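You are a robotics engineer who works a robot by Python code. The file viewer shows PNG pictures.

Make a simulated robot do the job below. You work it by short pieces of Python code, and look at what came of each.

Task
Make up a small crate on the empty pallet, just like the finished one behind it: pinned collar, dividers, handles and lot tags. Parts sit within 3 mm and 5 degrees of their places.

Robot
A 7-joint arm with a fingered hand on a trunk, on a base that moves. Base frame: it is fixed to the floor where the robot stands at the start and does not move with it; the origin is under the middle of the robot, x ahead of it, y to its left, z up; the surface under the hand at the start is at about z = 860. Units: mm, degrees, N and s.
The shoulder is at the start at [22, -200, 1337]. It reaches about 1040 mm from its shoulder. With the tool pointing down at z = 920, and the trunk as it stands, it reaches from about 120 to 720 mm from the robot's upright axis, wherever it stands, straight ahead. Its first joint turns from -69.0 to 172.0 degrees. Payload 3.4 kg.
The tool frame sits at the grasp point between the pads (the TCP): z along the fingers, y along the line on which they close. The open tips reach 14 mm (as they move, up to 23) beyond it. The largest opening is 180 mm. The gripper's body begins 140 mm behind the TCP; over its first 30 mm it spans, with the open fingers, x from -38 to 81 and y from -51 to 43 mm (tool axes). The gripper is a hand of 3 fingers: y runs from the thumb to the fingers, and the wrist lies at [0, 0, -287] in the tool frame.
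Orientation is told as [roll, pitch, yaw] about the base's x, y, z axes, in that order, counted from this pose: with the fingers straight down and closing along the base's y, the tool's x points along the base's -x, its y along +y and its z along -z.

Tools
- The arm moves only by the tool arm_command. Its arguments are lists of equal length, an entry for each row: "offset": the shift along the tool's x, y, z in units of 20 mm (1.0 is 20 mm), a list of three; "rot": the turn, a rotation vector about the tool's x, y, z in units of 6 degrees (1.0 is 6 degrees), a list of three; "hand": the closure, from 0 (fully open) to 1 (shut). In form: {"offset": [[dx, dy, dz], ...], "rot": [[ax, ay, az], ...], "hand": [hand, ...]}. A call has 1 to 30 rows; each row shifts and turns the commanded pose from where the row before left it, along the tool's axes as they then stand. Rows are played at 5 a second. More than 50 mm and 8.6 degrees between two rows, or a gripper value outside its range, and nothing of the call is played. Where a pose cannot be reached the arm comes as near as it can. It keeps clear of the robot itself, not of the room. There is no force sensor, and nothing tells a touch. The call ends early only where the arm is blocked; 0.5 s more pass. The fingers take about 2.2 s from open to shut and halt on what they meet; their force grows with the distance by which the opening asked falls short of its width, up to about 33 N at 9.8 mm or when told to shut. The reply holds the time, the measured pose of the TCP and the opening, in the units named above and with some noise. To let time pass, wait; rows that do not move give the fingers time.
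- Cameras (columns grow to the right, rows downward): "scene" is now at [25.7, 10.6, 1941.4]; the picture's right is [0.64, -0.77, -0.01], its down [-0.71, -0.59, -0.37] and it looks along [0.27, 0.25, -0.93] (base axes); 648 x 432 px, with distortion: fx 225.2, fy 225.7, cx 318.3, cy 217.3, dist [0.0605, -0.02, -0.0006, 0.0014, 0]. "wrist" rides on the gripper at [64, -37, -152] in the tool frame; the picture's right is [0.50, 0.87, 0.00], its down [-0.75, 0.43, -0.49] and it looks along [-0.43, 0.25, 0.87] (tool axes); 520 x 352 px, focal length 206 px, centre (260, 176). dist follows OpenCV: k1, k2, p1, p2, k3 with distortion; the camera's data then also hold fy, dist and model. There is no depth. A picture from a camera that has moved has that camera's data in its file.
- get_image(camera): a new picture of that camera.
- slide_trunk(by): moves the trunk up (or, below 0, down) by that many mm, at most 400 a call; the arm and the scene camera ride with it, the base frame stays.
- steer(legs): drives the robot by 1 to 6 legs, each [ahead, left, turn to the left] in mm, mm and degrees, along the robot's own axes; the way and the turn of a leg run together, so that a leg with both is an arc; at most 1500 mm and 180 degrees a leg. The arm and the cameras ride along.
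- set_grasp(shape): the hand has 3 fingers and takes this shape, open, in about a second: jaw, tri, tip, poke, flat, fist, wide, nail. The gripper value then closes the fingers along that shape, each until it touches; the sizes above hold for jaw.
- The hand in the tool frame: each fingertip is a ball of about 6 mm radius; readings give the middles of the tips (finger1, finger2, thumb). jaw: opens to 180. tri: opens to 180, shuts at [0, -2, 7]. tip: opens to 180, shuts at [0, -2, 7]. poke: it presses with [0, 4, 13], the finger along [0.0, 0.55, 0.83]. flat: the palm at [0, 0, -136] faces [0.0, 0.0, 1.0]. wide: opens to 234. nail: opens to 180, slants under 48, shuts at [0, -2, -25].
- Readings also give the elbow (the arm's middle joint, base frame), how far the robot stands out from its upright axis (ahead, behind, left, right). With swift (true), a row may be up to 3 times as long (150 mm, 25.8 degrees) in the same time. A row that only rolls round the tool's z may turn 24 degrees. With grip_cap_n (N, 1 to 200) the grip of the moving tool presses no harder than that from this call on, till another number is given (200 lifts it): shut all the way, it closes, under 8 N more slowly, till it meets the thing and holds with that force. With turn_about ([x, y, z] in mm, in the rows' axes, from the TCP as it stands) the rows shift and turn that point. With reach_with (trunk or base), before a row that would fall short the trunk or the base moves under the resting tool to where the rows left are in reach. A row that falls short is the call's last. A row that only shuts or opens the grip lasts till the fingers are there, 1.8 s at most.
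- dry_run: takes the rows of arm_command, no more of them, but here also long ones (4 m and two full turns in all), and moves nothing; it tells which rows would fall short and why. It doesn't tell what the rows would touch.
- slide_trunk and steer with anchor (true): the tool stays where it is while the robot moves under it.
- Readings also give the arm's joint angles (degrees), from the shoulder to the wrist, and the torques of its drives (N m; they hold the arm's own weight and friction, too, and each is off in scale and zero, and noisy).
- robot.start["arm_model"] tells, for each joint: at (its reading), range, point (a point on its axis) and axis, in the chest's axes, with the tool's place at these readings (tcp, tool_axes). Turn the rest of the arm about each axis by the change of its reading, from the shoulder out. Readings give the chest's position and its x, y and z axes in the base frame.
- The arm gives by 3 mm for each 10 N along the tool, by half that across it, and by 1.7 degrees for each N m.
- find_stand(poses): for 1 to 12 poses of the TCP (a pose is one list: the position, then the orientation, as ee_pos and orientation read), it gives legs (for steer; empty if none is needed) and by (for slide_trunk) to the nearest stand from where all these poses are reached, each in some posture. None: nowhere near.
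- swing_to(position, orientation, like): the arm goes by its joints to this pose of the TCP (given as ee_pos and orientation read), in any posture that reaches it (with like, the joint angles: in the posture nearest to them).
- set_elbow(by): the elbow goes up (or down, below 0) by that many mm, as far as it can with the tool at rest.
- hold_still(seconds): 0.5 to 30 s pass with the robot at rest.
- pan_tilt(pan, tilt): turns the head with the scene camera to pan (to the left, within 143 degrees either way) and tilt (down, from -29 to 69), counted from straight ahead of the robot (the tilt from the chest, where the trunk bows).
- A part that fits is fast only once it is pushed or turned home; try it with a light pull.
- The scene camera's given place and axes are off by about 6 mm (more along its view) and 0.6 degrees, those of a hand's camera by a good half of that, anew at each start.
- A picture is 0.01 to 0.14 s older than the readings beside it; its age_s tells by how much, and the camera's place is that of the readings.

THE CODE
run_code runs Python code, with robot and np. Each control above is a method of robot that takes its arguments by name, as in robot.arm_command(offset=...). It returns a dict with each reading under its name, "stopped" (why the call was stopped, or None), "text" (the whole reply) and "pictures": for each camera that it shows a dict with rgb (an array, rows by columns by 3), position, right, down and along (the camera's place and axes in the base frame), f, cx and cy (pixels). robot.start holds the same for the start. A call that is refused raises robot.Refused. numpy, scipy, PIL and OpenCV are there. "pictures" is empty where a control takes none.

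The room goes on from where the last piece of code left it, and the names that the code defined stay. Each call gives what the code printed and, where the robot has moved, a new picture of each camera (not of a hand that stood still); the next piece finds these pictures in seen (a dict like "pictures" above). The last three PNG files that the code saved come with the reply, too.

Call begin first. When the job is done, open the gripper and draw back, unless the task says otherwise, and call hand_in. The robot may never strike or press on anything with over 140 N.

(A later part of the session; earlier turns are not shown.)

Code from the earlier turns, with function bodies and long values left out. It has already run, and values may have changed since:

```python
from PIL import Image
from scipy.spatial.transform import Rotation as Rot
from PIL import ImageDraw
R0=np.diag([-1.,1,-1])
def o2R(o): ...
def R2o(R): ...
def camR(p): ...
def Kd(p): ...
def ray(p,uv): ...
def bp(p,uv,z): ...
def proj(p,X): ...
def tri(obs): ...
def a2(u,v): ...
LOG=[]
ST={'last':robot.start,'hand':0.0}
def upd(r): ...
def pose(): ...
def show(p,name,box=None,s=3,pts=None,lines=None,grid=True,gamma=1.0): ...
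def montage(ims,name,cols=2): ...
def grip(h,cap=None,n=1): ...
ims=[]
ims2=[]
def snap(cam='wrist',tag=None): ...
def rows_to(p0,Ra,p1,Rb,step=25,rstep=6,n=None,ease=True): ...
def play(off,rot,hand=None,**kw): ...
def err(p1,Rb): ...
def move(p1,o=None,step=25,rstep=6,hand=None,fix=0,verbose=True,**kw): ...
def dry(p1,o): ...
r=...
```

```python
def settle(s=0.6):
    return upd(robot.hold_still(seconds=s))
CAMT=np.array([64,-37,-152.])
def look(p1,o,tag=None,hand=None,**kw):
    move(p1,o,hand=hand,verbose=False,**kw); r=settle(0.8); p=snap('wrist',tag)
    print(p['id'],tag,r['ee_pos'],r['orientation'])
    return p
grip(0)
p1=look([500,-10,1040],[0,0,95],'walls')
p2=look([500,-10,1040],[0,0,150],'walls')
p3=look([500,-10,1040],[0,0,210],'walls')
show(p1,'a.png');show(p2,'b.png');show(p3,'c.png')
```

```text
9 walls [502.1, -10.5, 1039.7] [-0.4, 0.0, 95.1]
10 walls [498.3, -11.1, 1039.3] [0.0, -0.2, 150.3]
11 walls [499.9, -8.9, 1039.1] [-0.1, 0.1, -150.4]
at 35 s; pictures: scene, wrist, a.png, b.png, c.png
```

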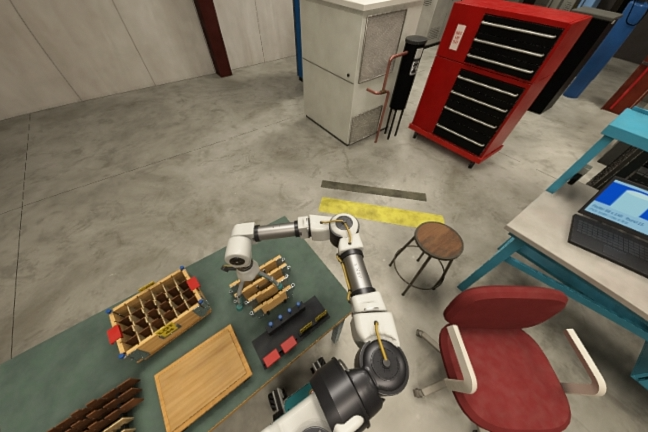

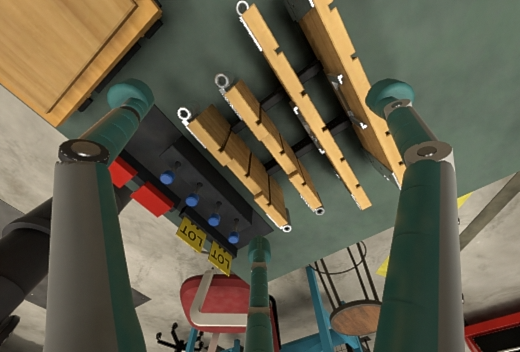

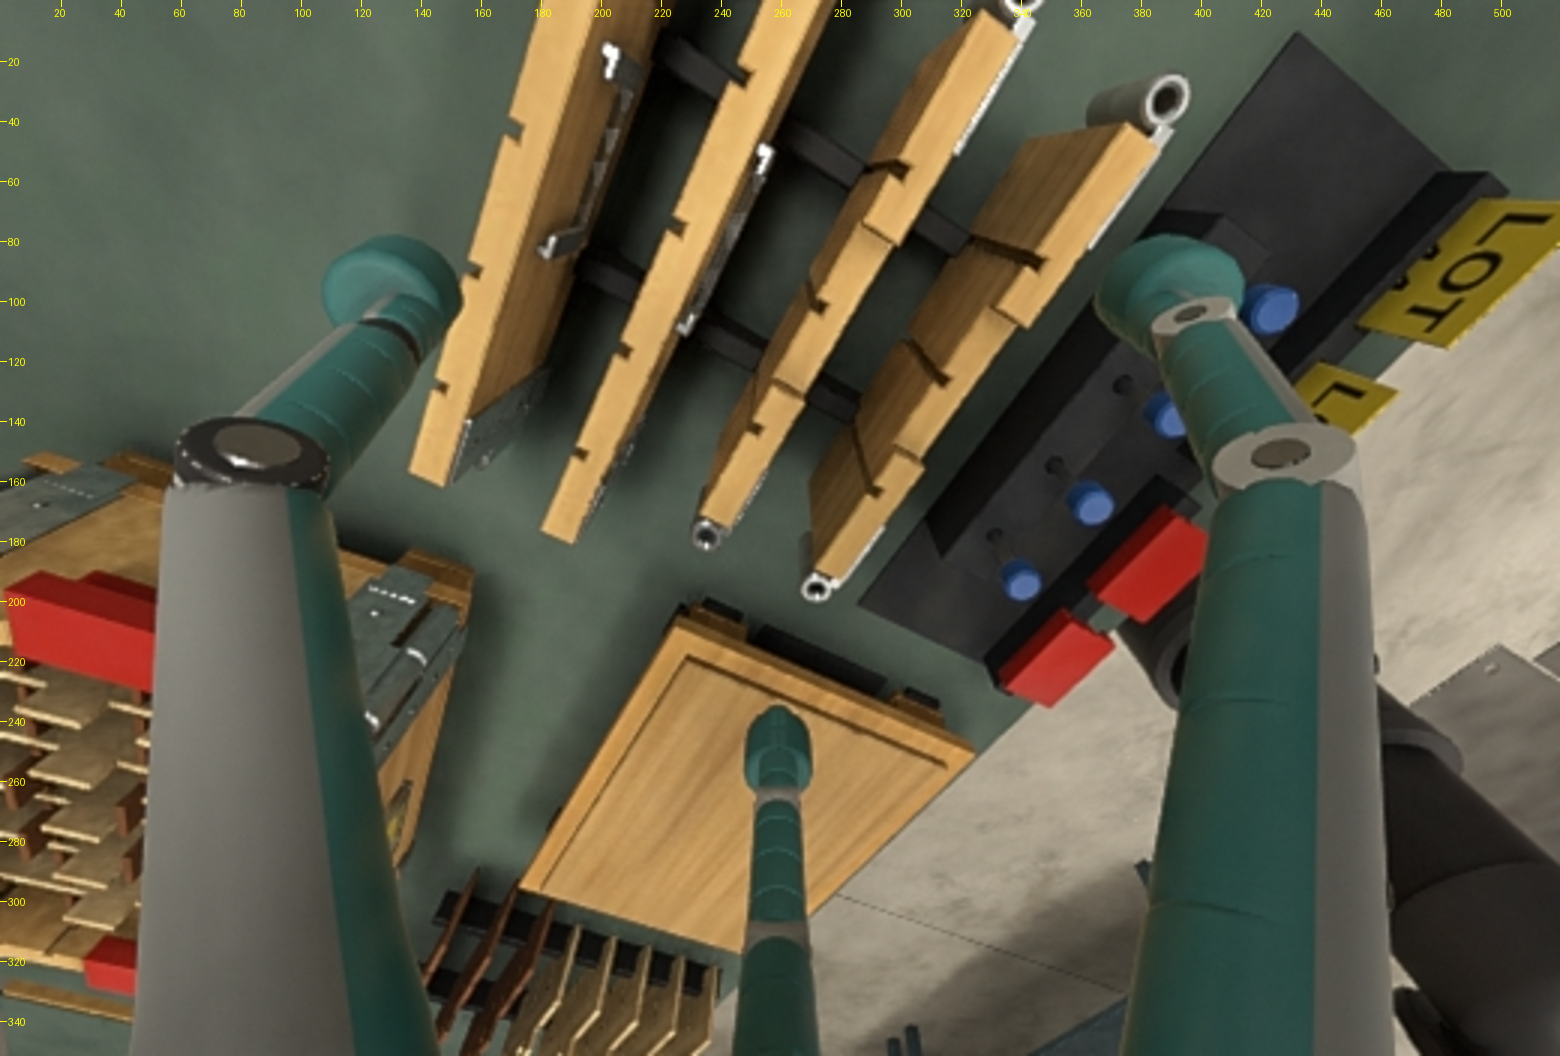

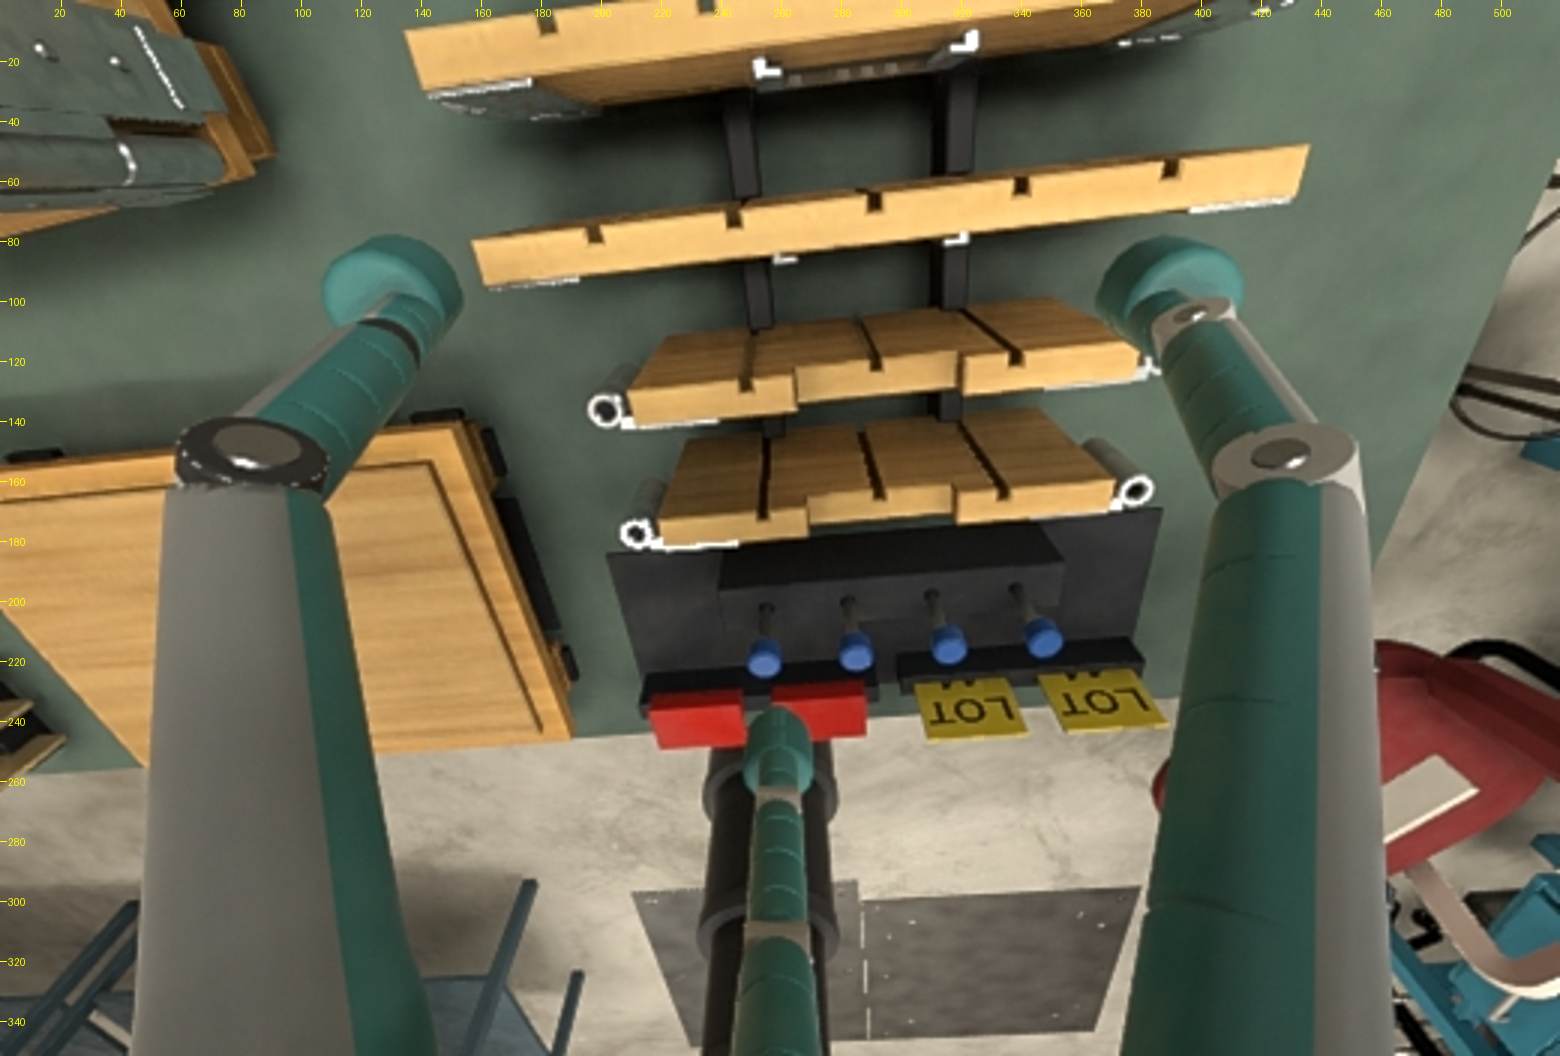

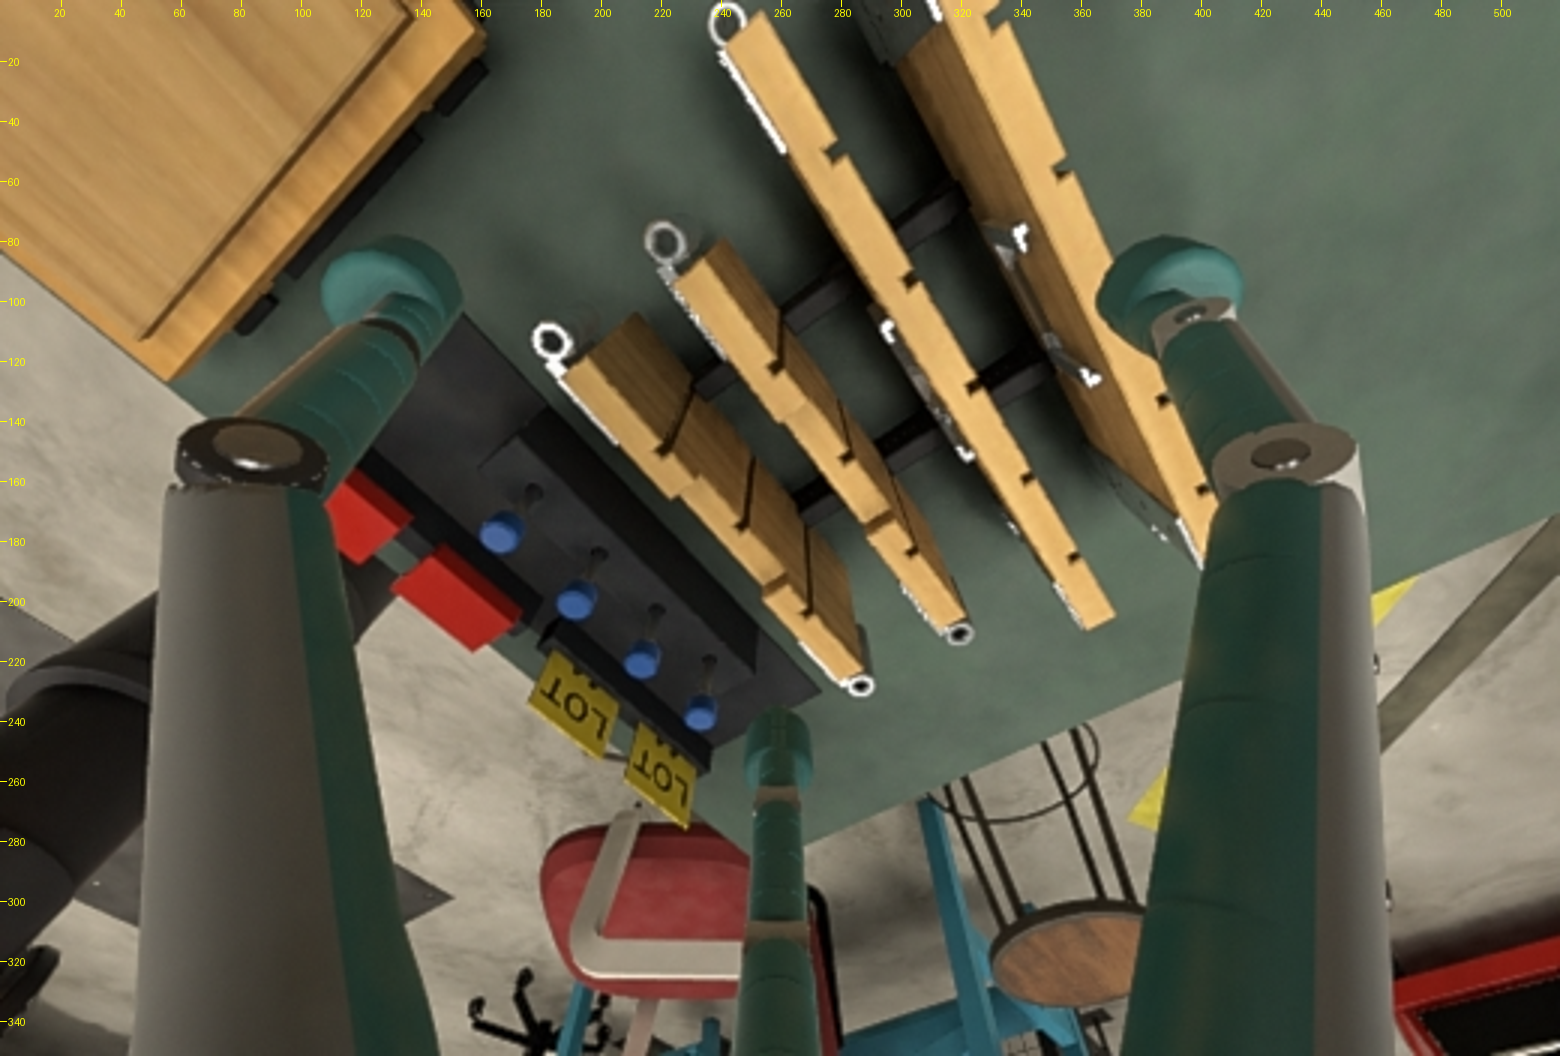

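```python
print(tri([(p1,(272,195.5)),(p2,(211,177)),(p3,(182.5,113))]))
print(tri([(p1,(388.5,32.5)),(p2,(378,162.5)),(p3,(286,227.5))]))
print(tri([(p1,(339.5,193.5)),(p2,(253.7,220)),(p3,(166,178.5))]))
print(tri([(p1,(179.5,176)),(p2,(156.5,79.5)),(p3,(253,3))]))
print(tri([(p1,(323.5,250)),(p2,(190.5,245)),(p3,(55,126))]))
print(tri([(p1,(285.5,200.5)),(p2,(202,183.5)),(p3,(153.5,103.5))]))
p4=look([500,-10,1050],[0,0,40],'walls')
p5=look([520,-10,1050],[0,0,-24],'walls')
p6=look([360,-50,1030],[0,0,-24],'small')
show(p4,'a.png');show(p5,'b.png');show(p6,'c.png')
```

```text
(array([435. ,  54.4, 954.9]), [1.24, 0.14, 1.54])
(array([ 457.2, -160.7,  954.1]), [1.49, 0.79, 0.79])
(array([356.8,  -1.2, 951. ]), [1.7, 0.06, 1.75])
(array([553.6,  95.9, 960.2]), [1.47, 0.55, 1.56])
(array([239.8, 132.4, 897. ]), [1.37, 0.87, 2.79])
(array([378.1,  87.7, 884.2]), [0.85, 2.57, 2.35])
12 walls [501.0, -8.5, 1052.7] [0.0, 0.1, 40.4]
13 walls [518.7, -10.4, 1048.6] [-0.2, -0.2, -24.3]
14 small [490.9, -20.5, 1045.4] [-0.1, 0.1, -24.1]
at 49 s; pictures: scene, wrist, a.png, b.png, c.png
```

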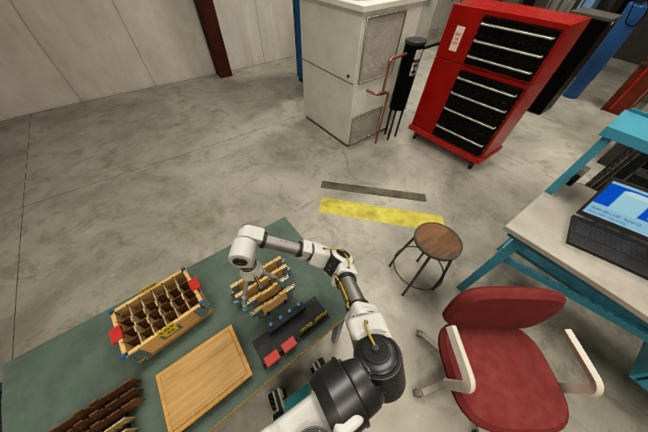

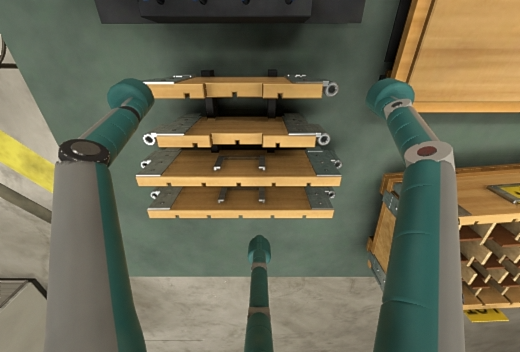

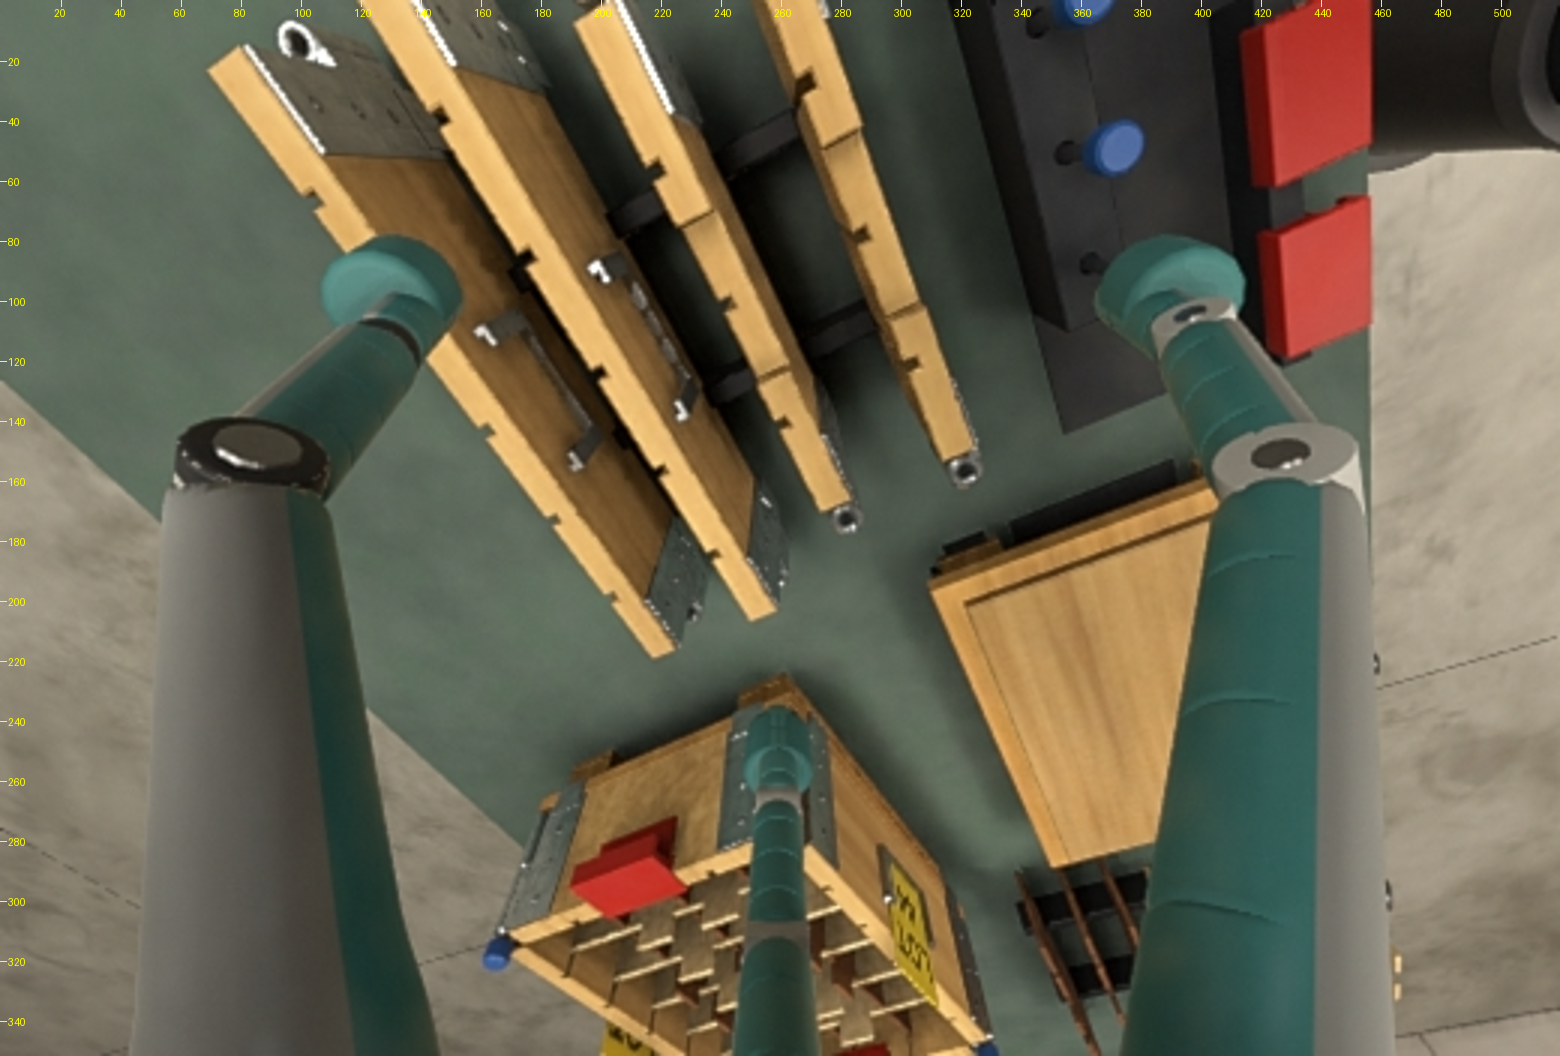

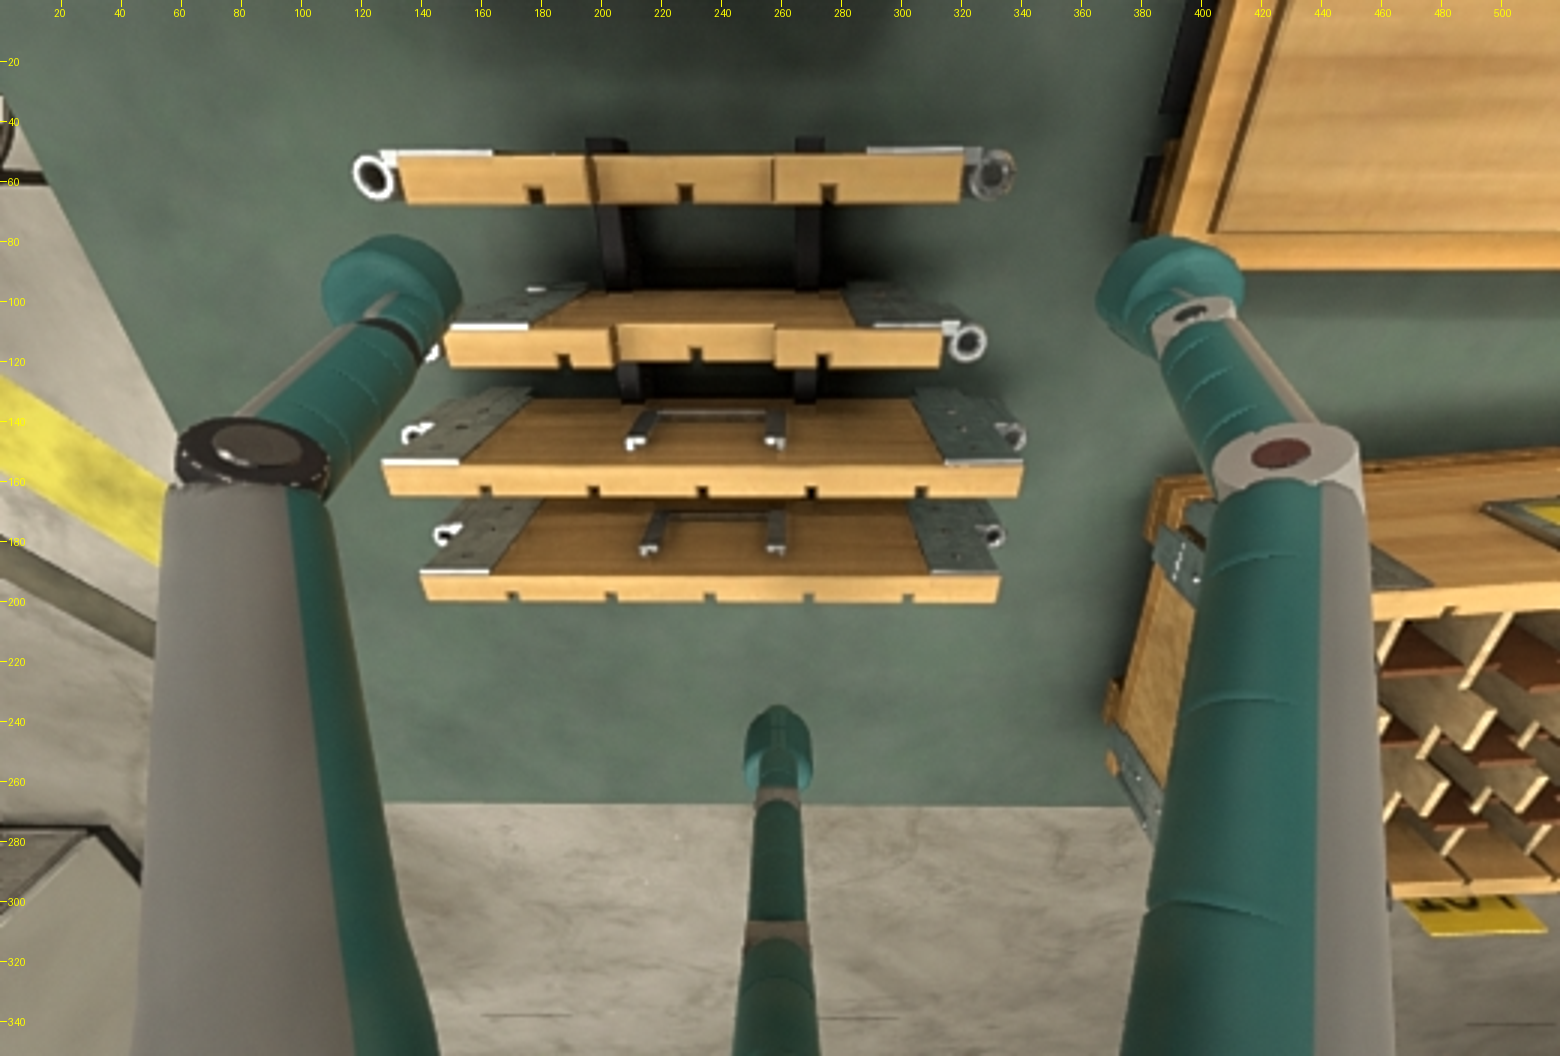

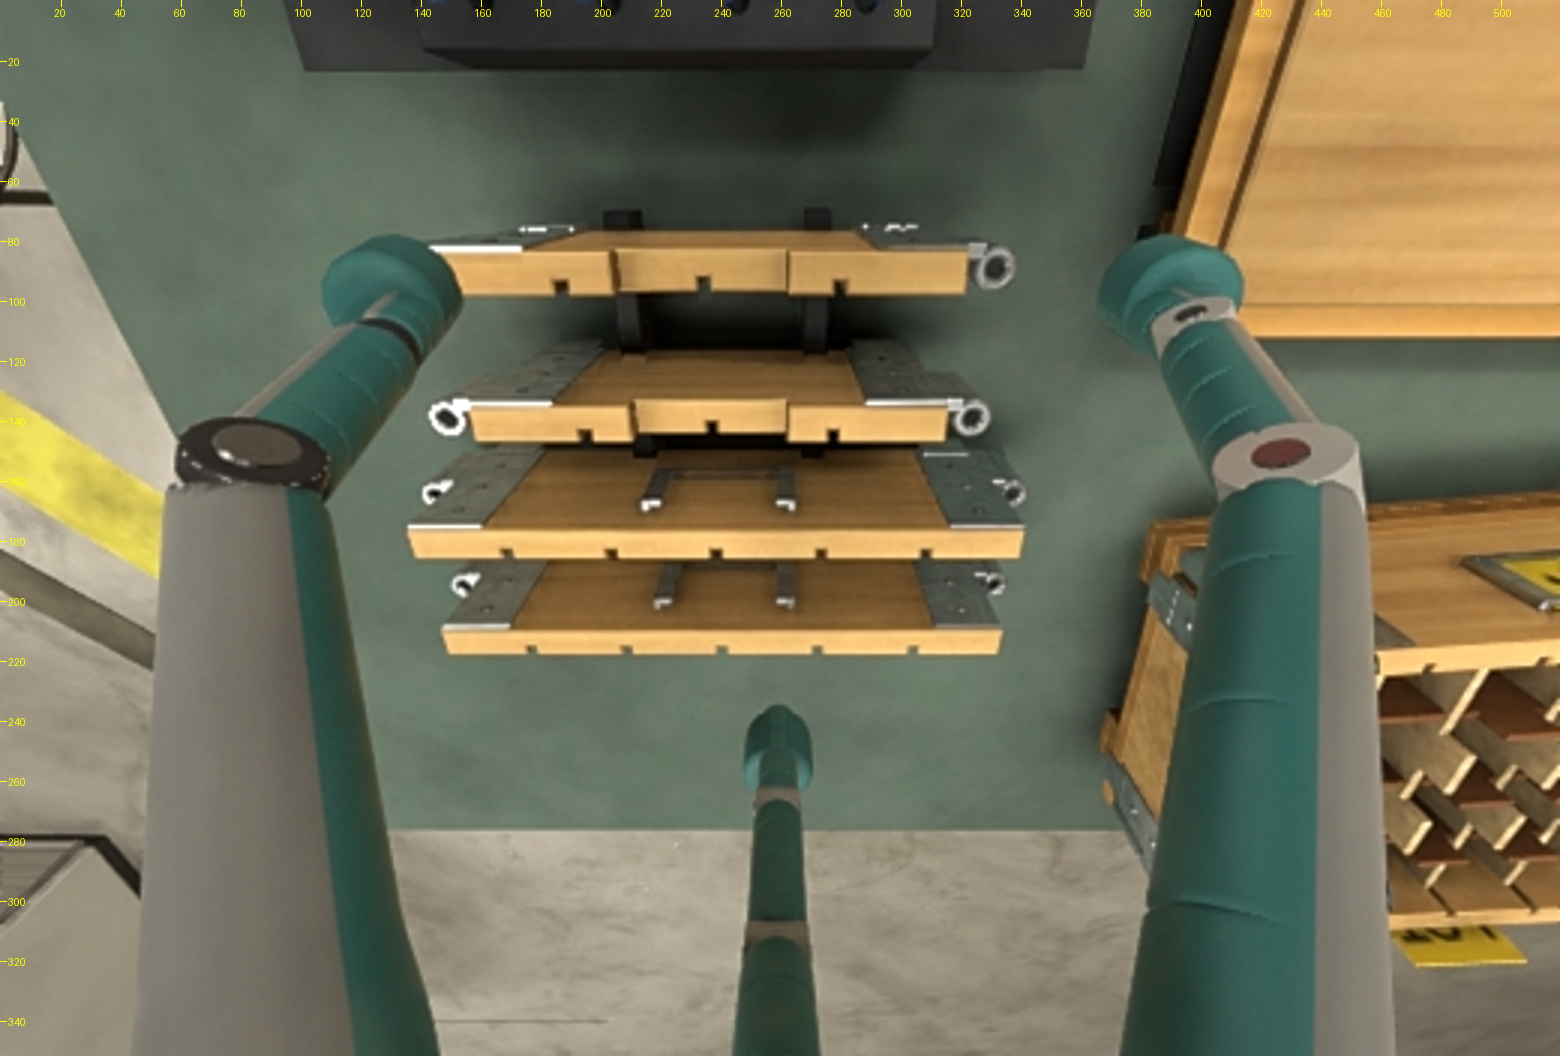

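```python
print(ST['last']['text'])
print(dry([360,-50,1030],[0,0,-24]))
print(dry([360,-50,1030],[0,0,40]))
print(dry([360,-50,1030],[0,0,95]))
```

```text
t: 49.3
ee_pos: [490.9, -20.5, 1045.4]
orientation: [-0.1, 0.1, -24.1]
grip_width: 180.3
shape: jaw
fingertips: [[82.5, 48.8, 7.7], [-82.9, 47.6, 7.7], [0.5, -95.8, 7.1]]
joint angles: [61.6, 21.4, -53.3, 95.5, -116.8, 115.3, 173.3]
joint torques: [30.14, -0.03, 5.87, 6.28, 0.59, 0.02, 0.03]
elbow: [351.8, -318.3, 1198.4]
trunk travel left (down, up): [-462.0, 80.0]
robot x, y, heading: [-0.6, -1.0, -0.3]
stands out: [604.0, 274.0, 267.0, 403.0]
chest position: [5.0, -1.9, 1355.0]
chest axes: [[1.0, 0.0001, -0.0066], [-0.0001, 1.0, 0.0029], [0.0066, -0.0029, 1.0]]
head pan, tilt: [-30.0, 50.0]
would fall short: row 1, 2, 3, 4, 5, 6, 7, 8, 9, 10 (row 1: joint 6, 7 at its end (1 is at the shoulder); short by 8.0 mm and 0.0 degrees; another posture of the arm reaches the last pose; with reach_with the robot looks for a place from which the rows are in reach)
fingertips at the last pose, as now bent (base frame): [[304.0, 29.0, 1022.0], [456.0, -38.0, 1023.0], [322.0, -136.0, 1023.0]]
every row is in reach
fingertips at the last pose, as now bent (base frame): [[266.0, -66.0, 1022.0], [392.0, 42.0, 1022.0], [422.0, -122.0, 1023.0]]
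every row is in reach
fingertips at the last pose, as now bent (base frame): [[320.0, -136.0, 1022.0], [305.0, 30.0, 1022.0], [456.0, -40.0, 1023.0]]
at 49 s; pictures: scene, wrist
```

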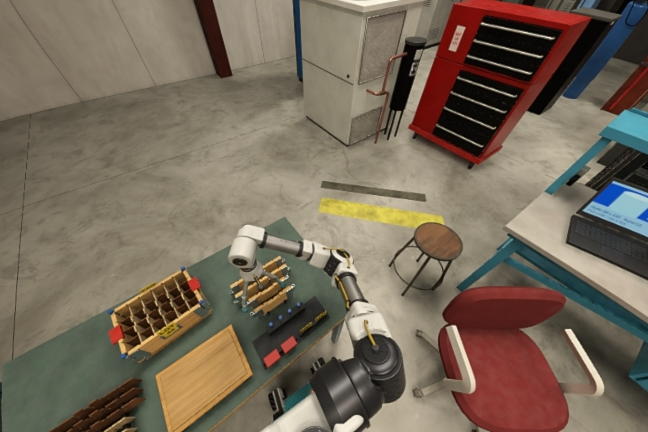

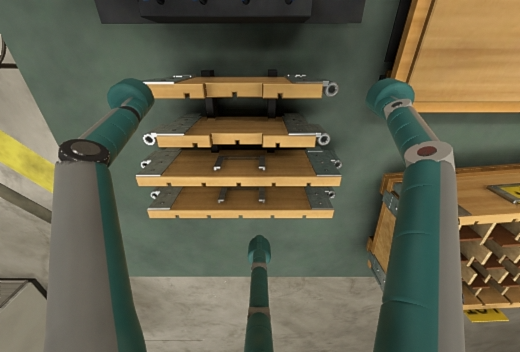

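```python
def play(off,rot,hand=None,**kw):
    h=ST['hand'] if hand is None else hand
    ST['hand']=h
    r=None
    for i in range(0,len(off),30):
        r=upd(robot.arm_command(offset=off[i:i+30],rot=rot[i:i+30],hand=[h]*len(off[i:i+30]),**kw))
        extra=[l for l in r['text'].split('\n') if l.split(':')[0] not in KNOWN]
        if extra: print('  NOTE',extra)
        if r.get('stopped'): break
    return r
KNOWN={'t','ee_pos','orientation','grip_width','shape','fingertips','joint angles','joint torques','elbow','trunk travel left (down, up)','robot x, y, heading','stands out','chest position','chest axes','head pan, tilt',"joints allow a turn about the tool's z of"}
move([480,-20,1050],[0,0,60])
p7=look([330,-40,1030],[0,0,66],'small'); print(ST['last']['joint angles'],ST['last']['elbow'])
p8=look([290,-60,1020],[0,0,156],'small'); print(ST['last']['joint angles'],ST['last']['elbow'])
p9=look([300,-80,1020],[0,0,246],'small'); print(ST['last']['joint angles'],ST['last']['elbow'])
show(p7,'a.png',gamma=.8);show(p8,'b.png',gamma=.8);show(p9,'c.png',gamma=.8)
```

```text
t 53.2 at [479.2, -17.9, 1051.9] [0.0, 0.0, 60.3] err [ 0.8 -2.1 -1.9] [ 0.   0.  -0.3]
15 small [329.9, -41.6, 1028.5] [-0.1, -0.1, 65.8]
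[72.8, 33.9, -76.6, 123.7, -100.4, 100.9, 111.4] [346.0, -386.2, 1256.4]
16 small [290.1, -60.1, 1020.3] [0.0, 0.2, 156.3]
[76.5, 37.0, -82.6, 131.2, -99.2, 96.7, 26.6] [336.3, -406.5, 1275.4]
17 small [300.3, -79.4, 1020.4] [-0.4, 0.0, -114.0]
[80.3, 41.7, -86.3, 130.8, -97.3, 92.5, -67.3] [327.3, -432.8, 1297.3]
at 66 s; pictures: scene, wrist, a.png, b.png, c.png
```

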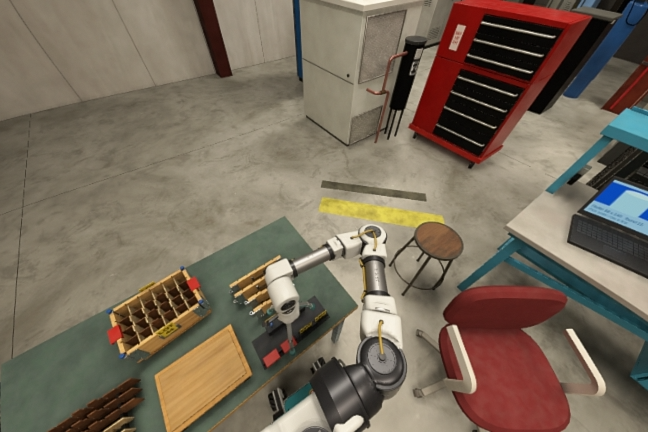

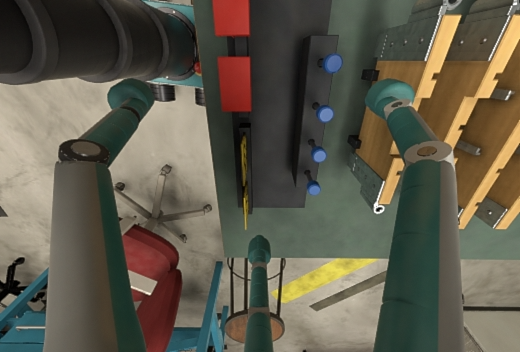

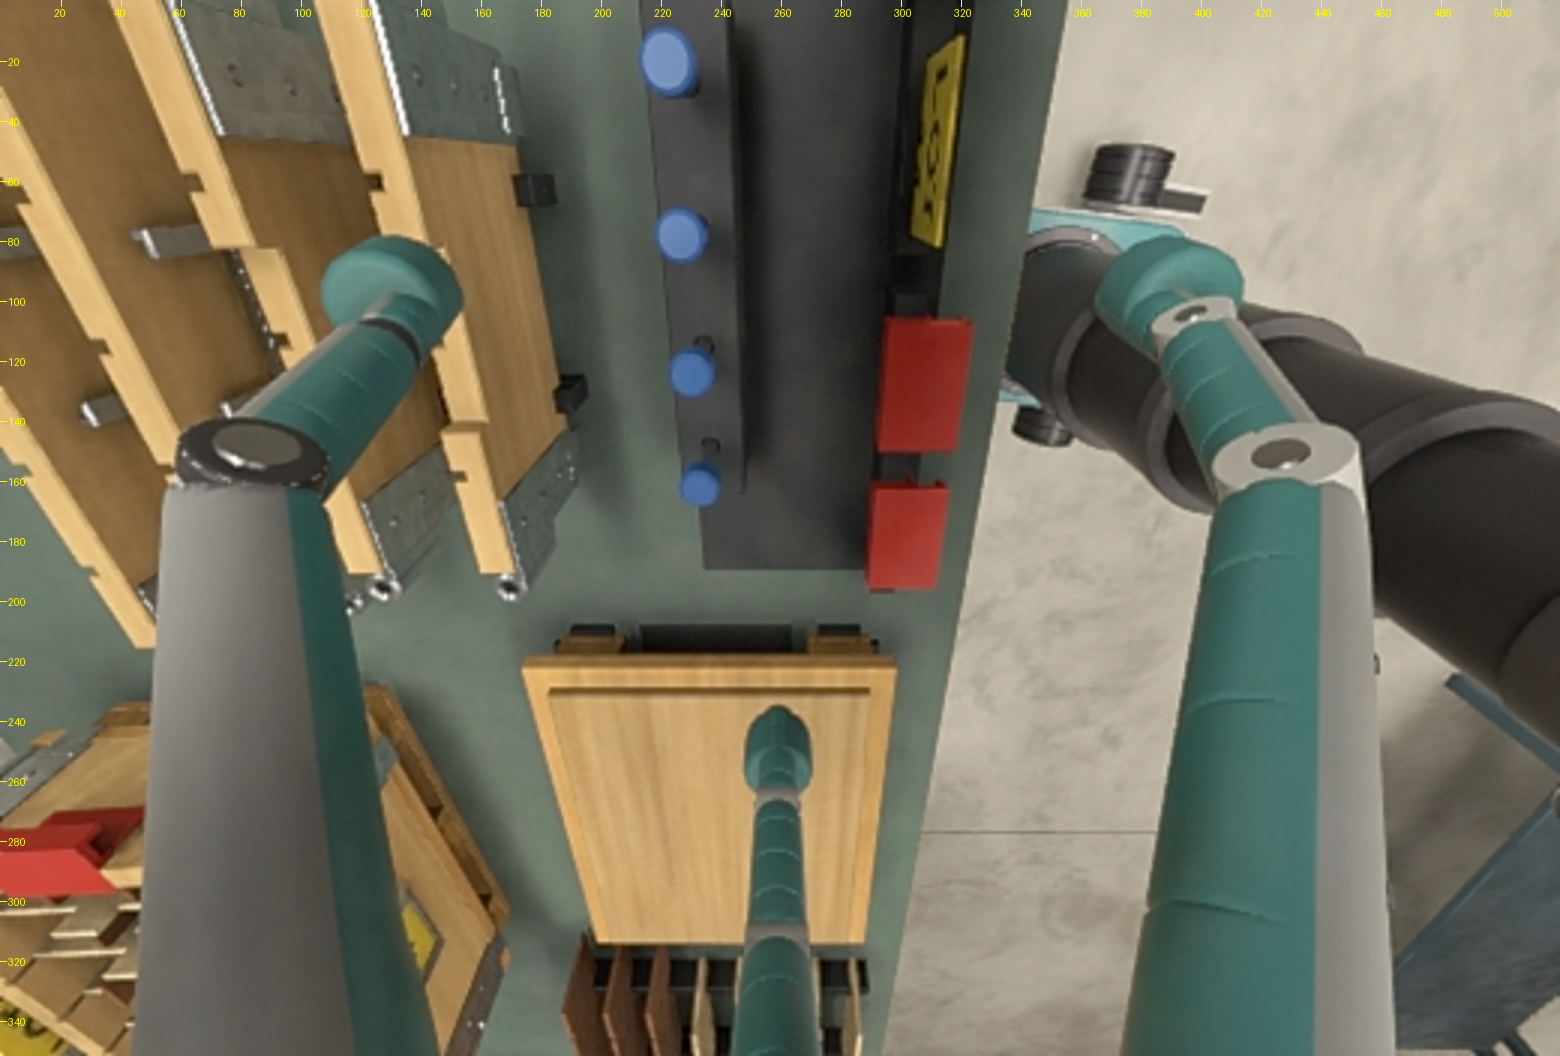

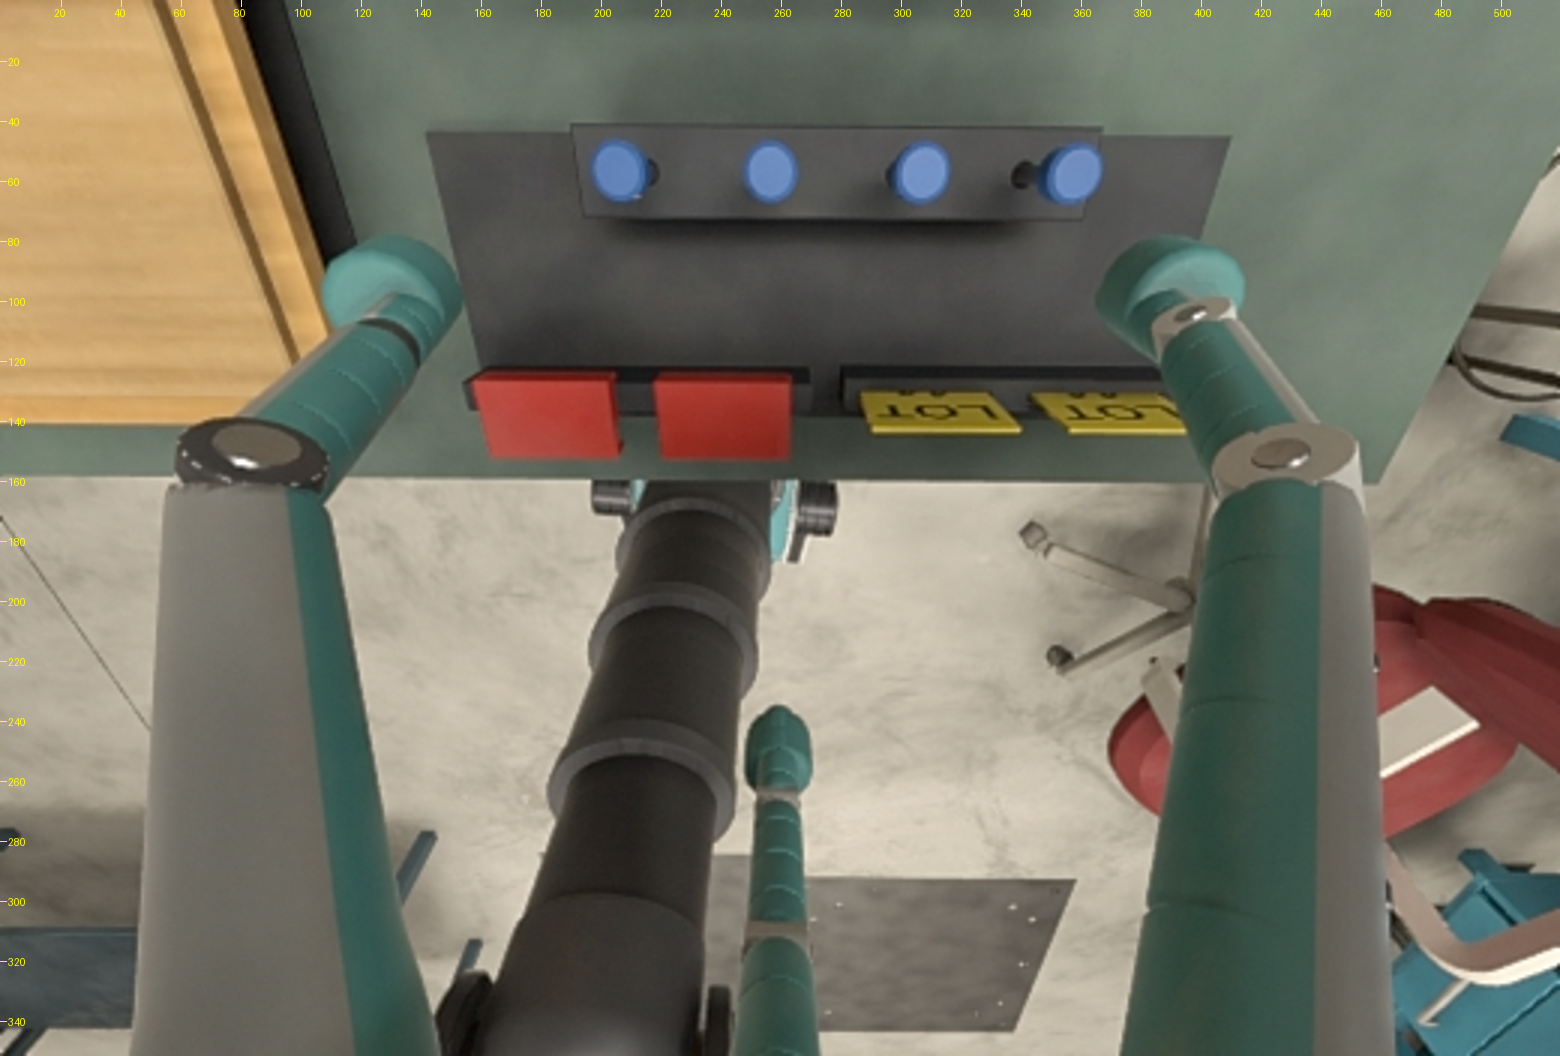

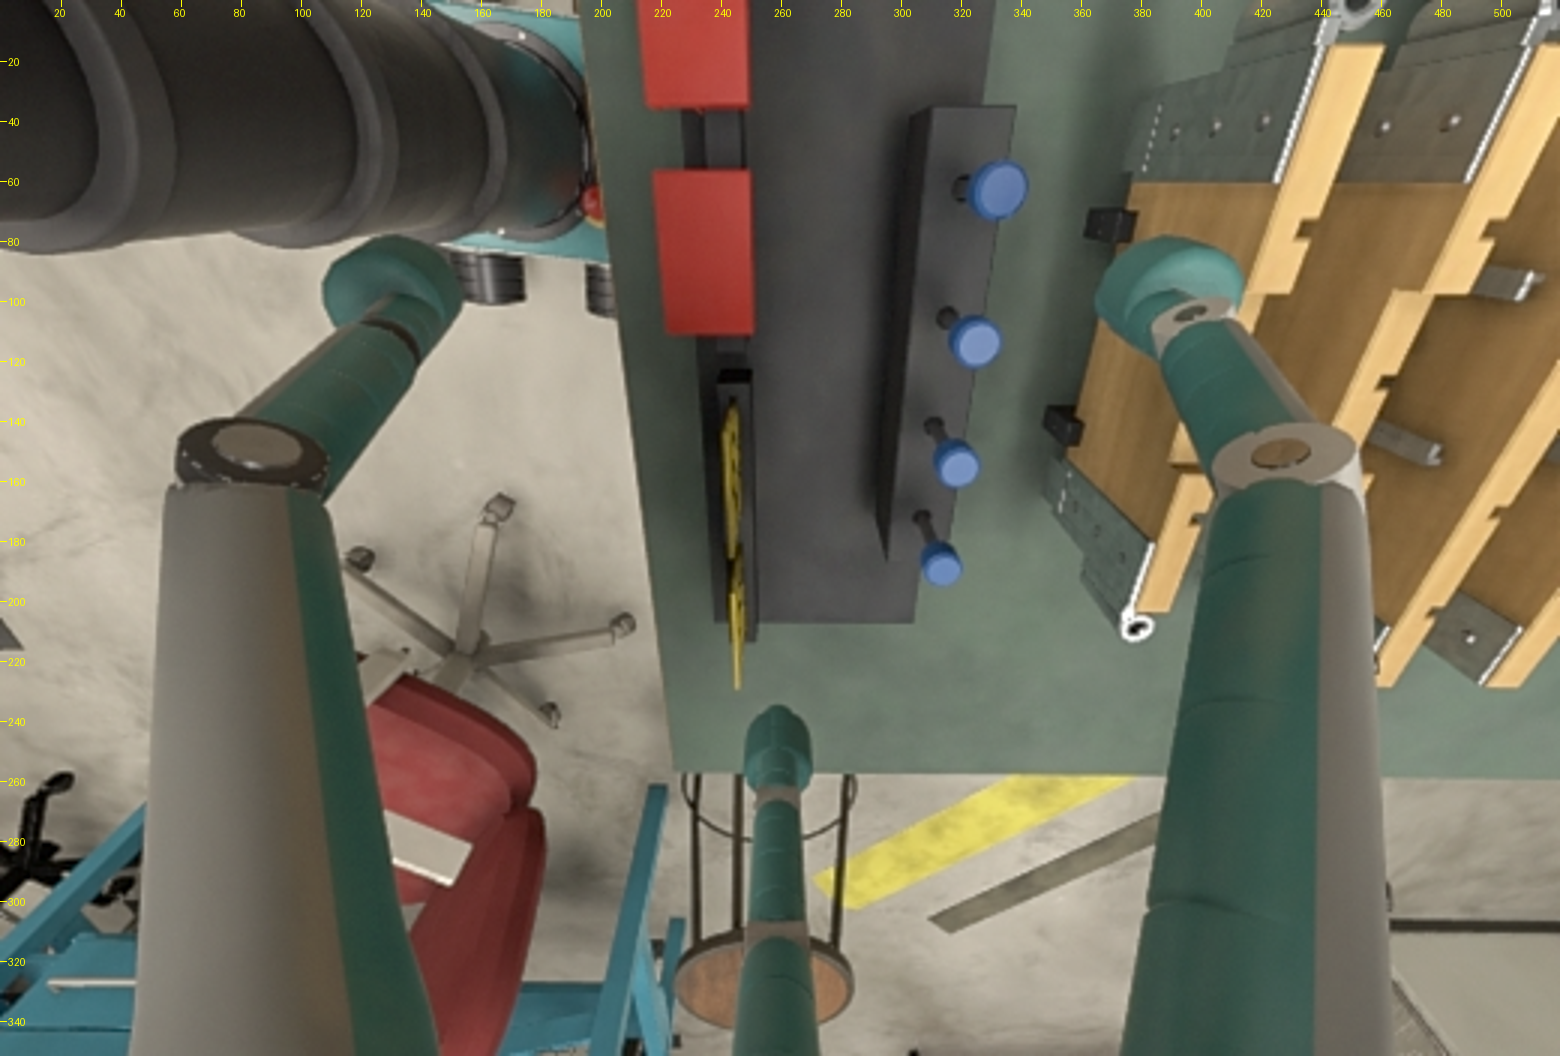

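```python
TH=5.7
def Rz(a): return Rot.from_euler('z',a,degrees=True).as_matrix()
RT=Rz(TH)
def T2B(x): return np.array(x,float)@RT.T
def B2T(x): return np.array(x,float)@RT
def ori(yaw,ra=0,rb=0):
    # tool pointing down with yaw (table frame), then tilted about table a and b axes
    return RT@Rot.from_euler('xy',[ra,rb],degrees=True).as_matrix()@Rz(yaw)@R0
def lookT(p,yaw,ra=0,rb=0,tag=None,**kw): return look(T2B(p),ori(yaw,ra,rb),tag,**kw)
move(T2B([420,-80,1080]),ori(180))
V=[]
V.append(lookT([430,-90,1080],150,0,-22,'tilt'))
V.append(lookT([450,-90,1080],150,0,15,'tilt'))
V.append(lookT([450,-120,1080],150,22,0,'tilt'))
V.append(lookT([450,-60,1080],150,-22,0,'tilt'))
V.append(lookT([450,-110,1080],60,22,0,'tilt'))
V.append(lookT([450,-90,1080],60,0,-20,'tilt'))
print(ST['last']['joint angles'])
montage([show(p,None,s=1.5,grid=False) for p in V],'a.png')
```

```text
t 69.4 at [425.7, -37.2, 1079.5] [-0.2, 0.0, -174.4] err [ 0.2 -0.7  0.5] [-0.2 -0.   0.1]
18 tilt [438.0, -47.9, 1081.6] [-11.1, 19.2, 154.1]
19 tilt [455.2, -44.7, 1080.0] [7.3, -13.1, 154.9]
20 tilt [460.4, -75.5, 1079.5] [-19.3, -10.5, 157.5]
21 tilt [454.5, -14.1, 1079.7] [19.3, 10.7, 157.4]
22 tilt [458.2, -63.9, 1080.8] [11.7, -19.0, 63.7]
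23 tilt [456.8, -45.8, 1078.7] [-17.6, -9.8, 67.2]
[97.4, 36.7, -95.8, 121.0, -105.8, 82.4, 110.3]
at 91 s; pictures: scene, wrist, a.png
```

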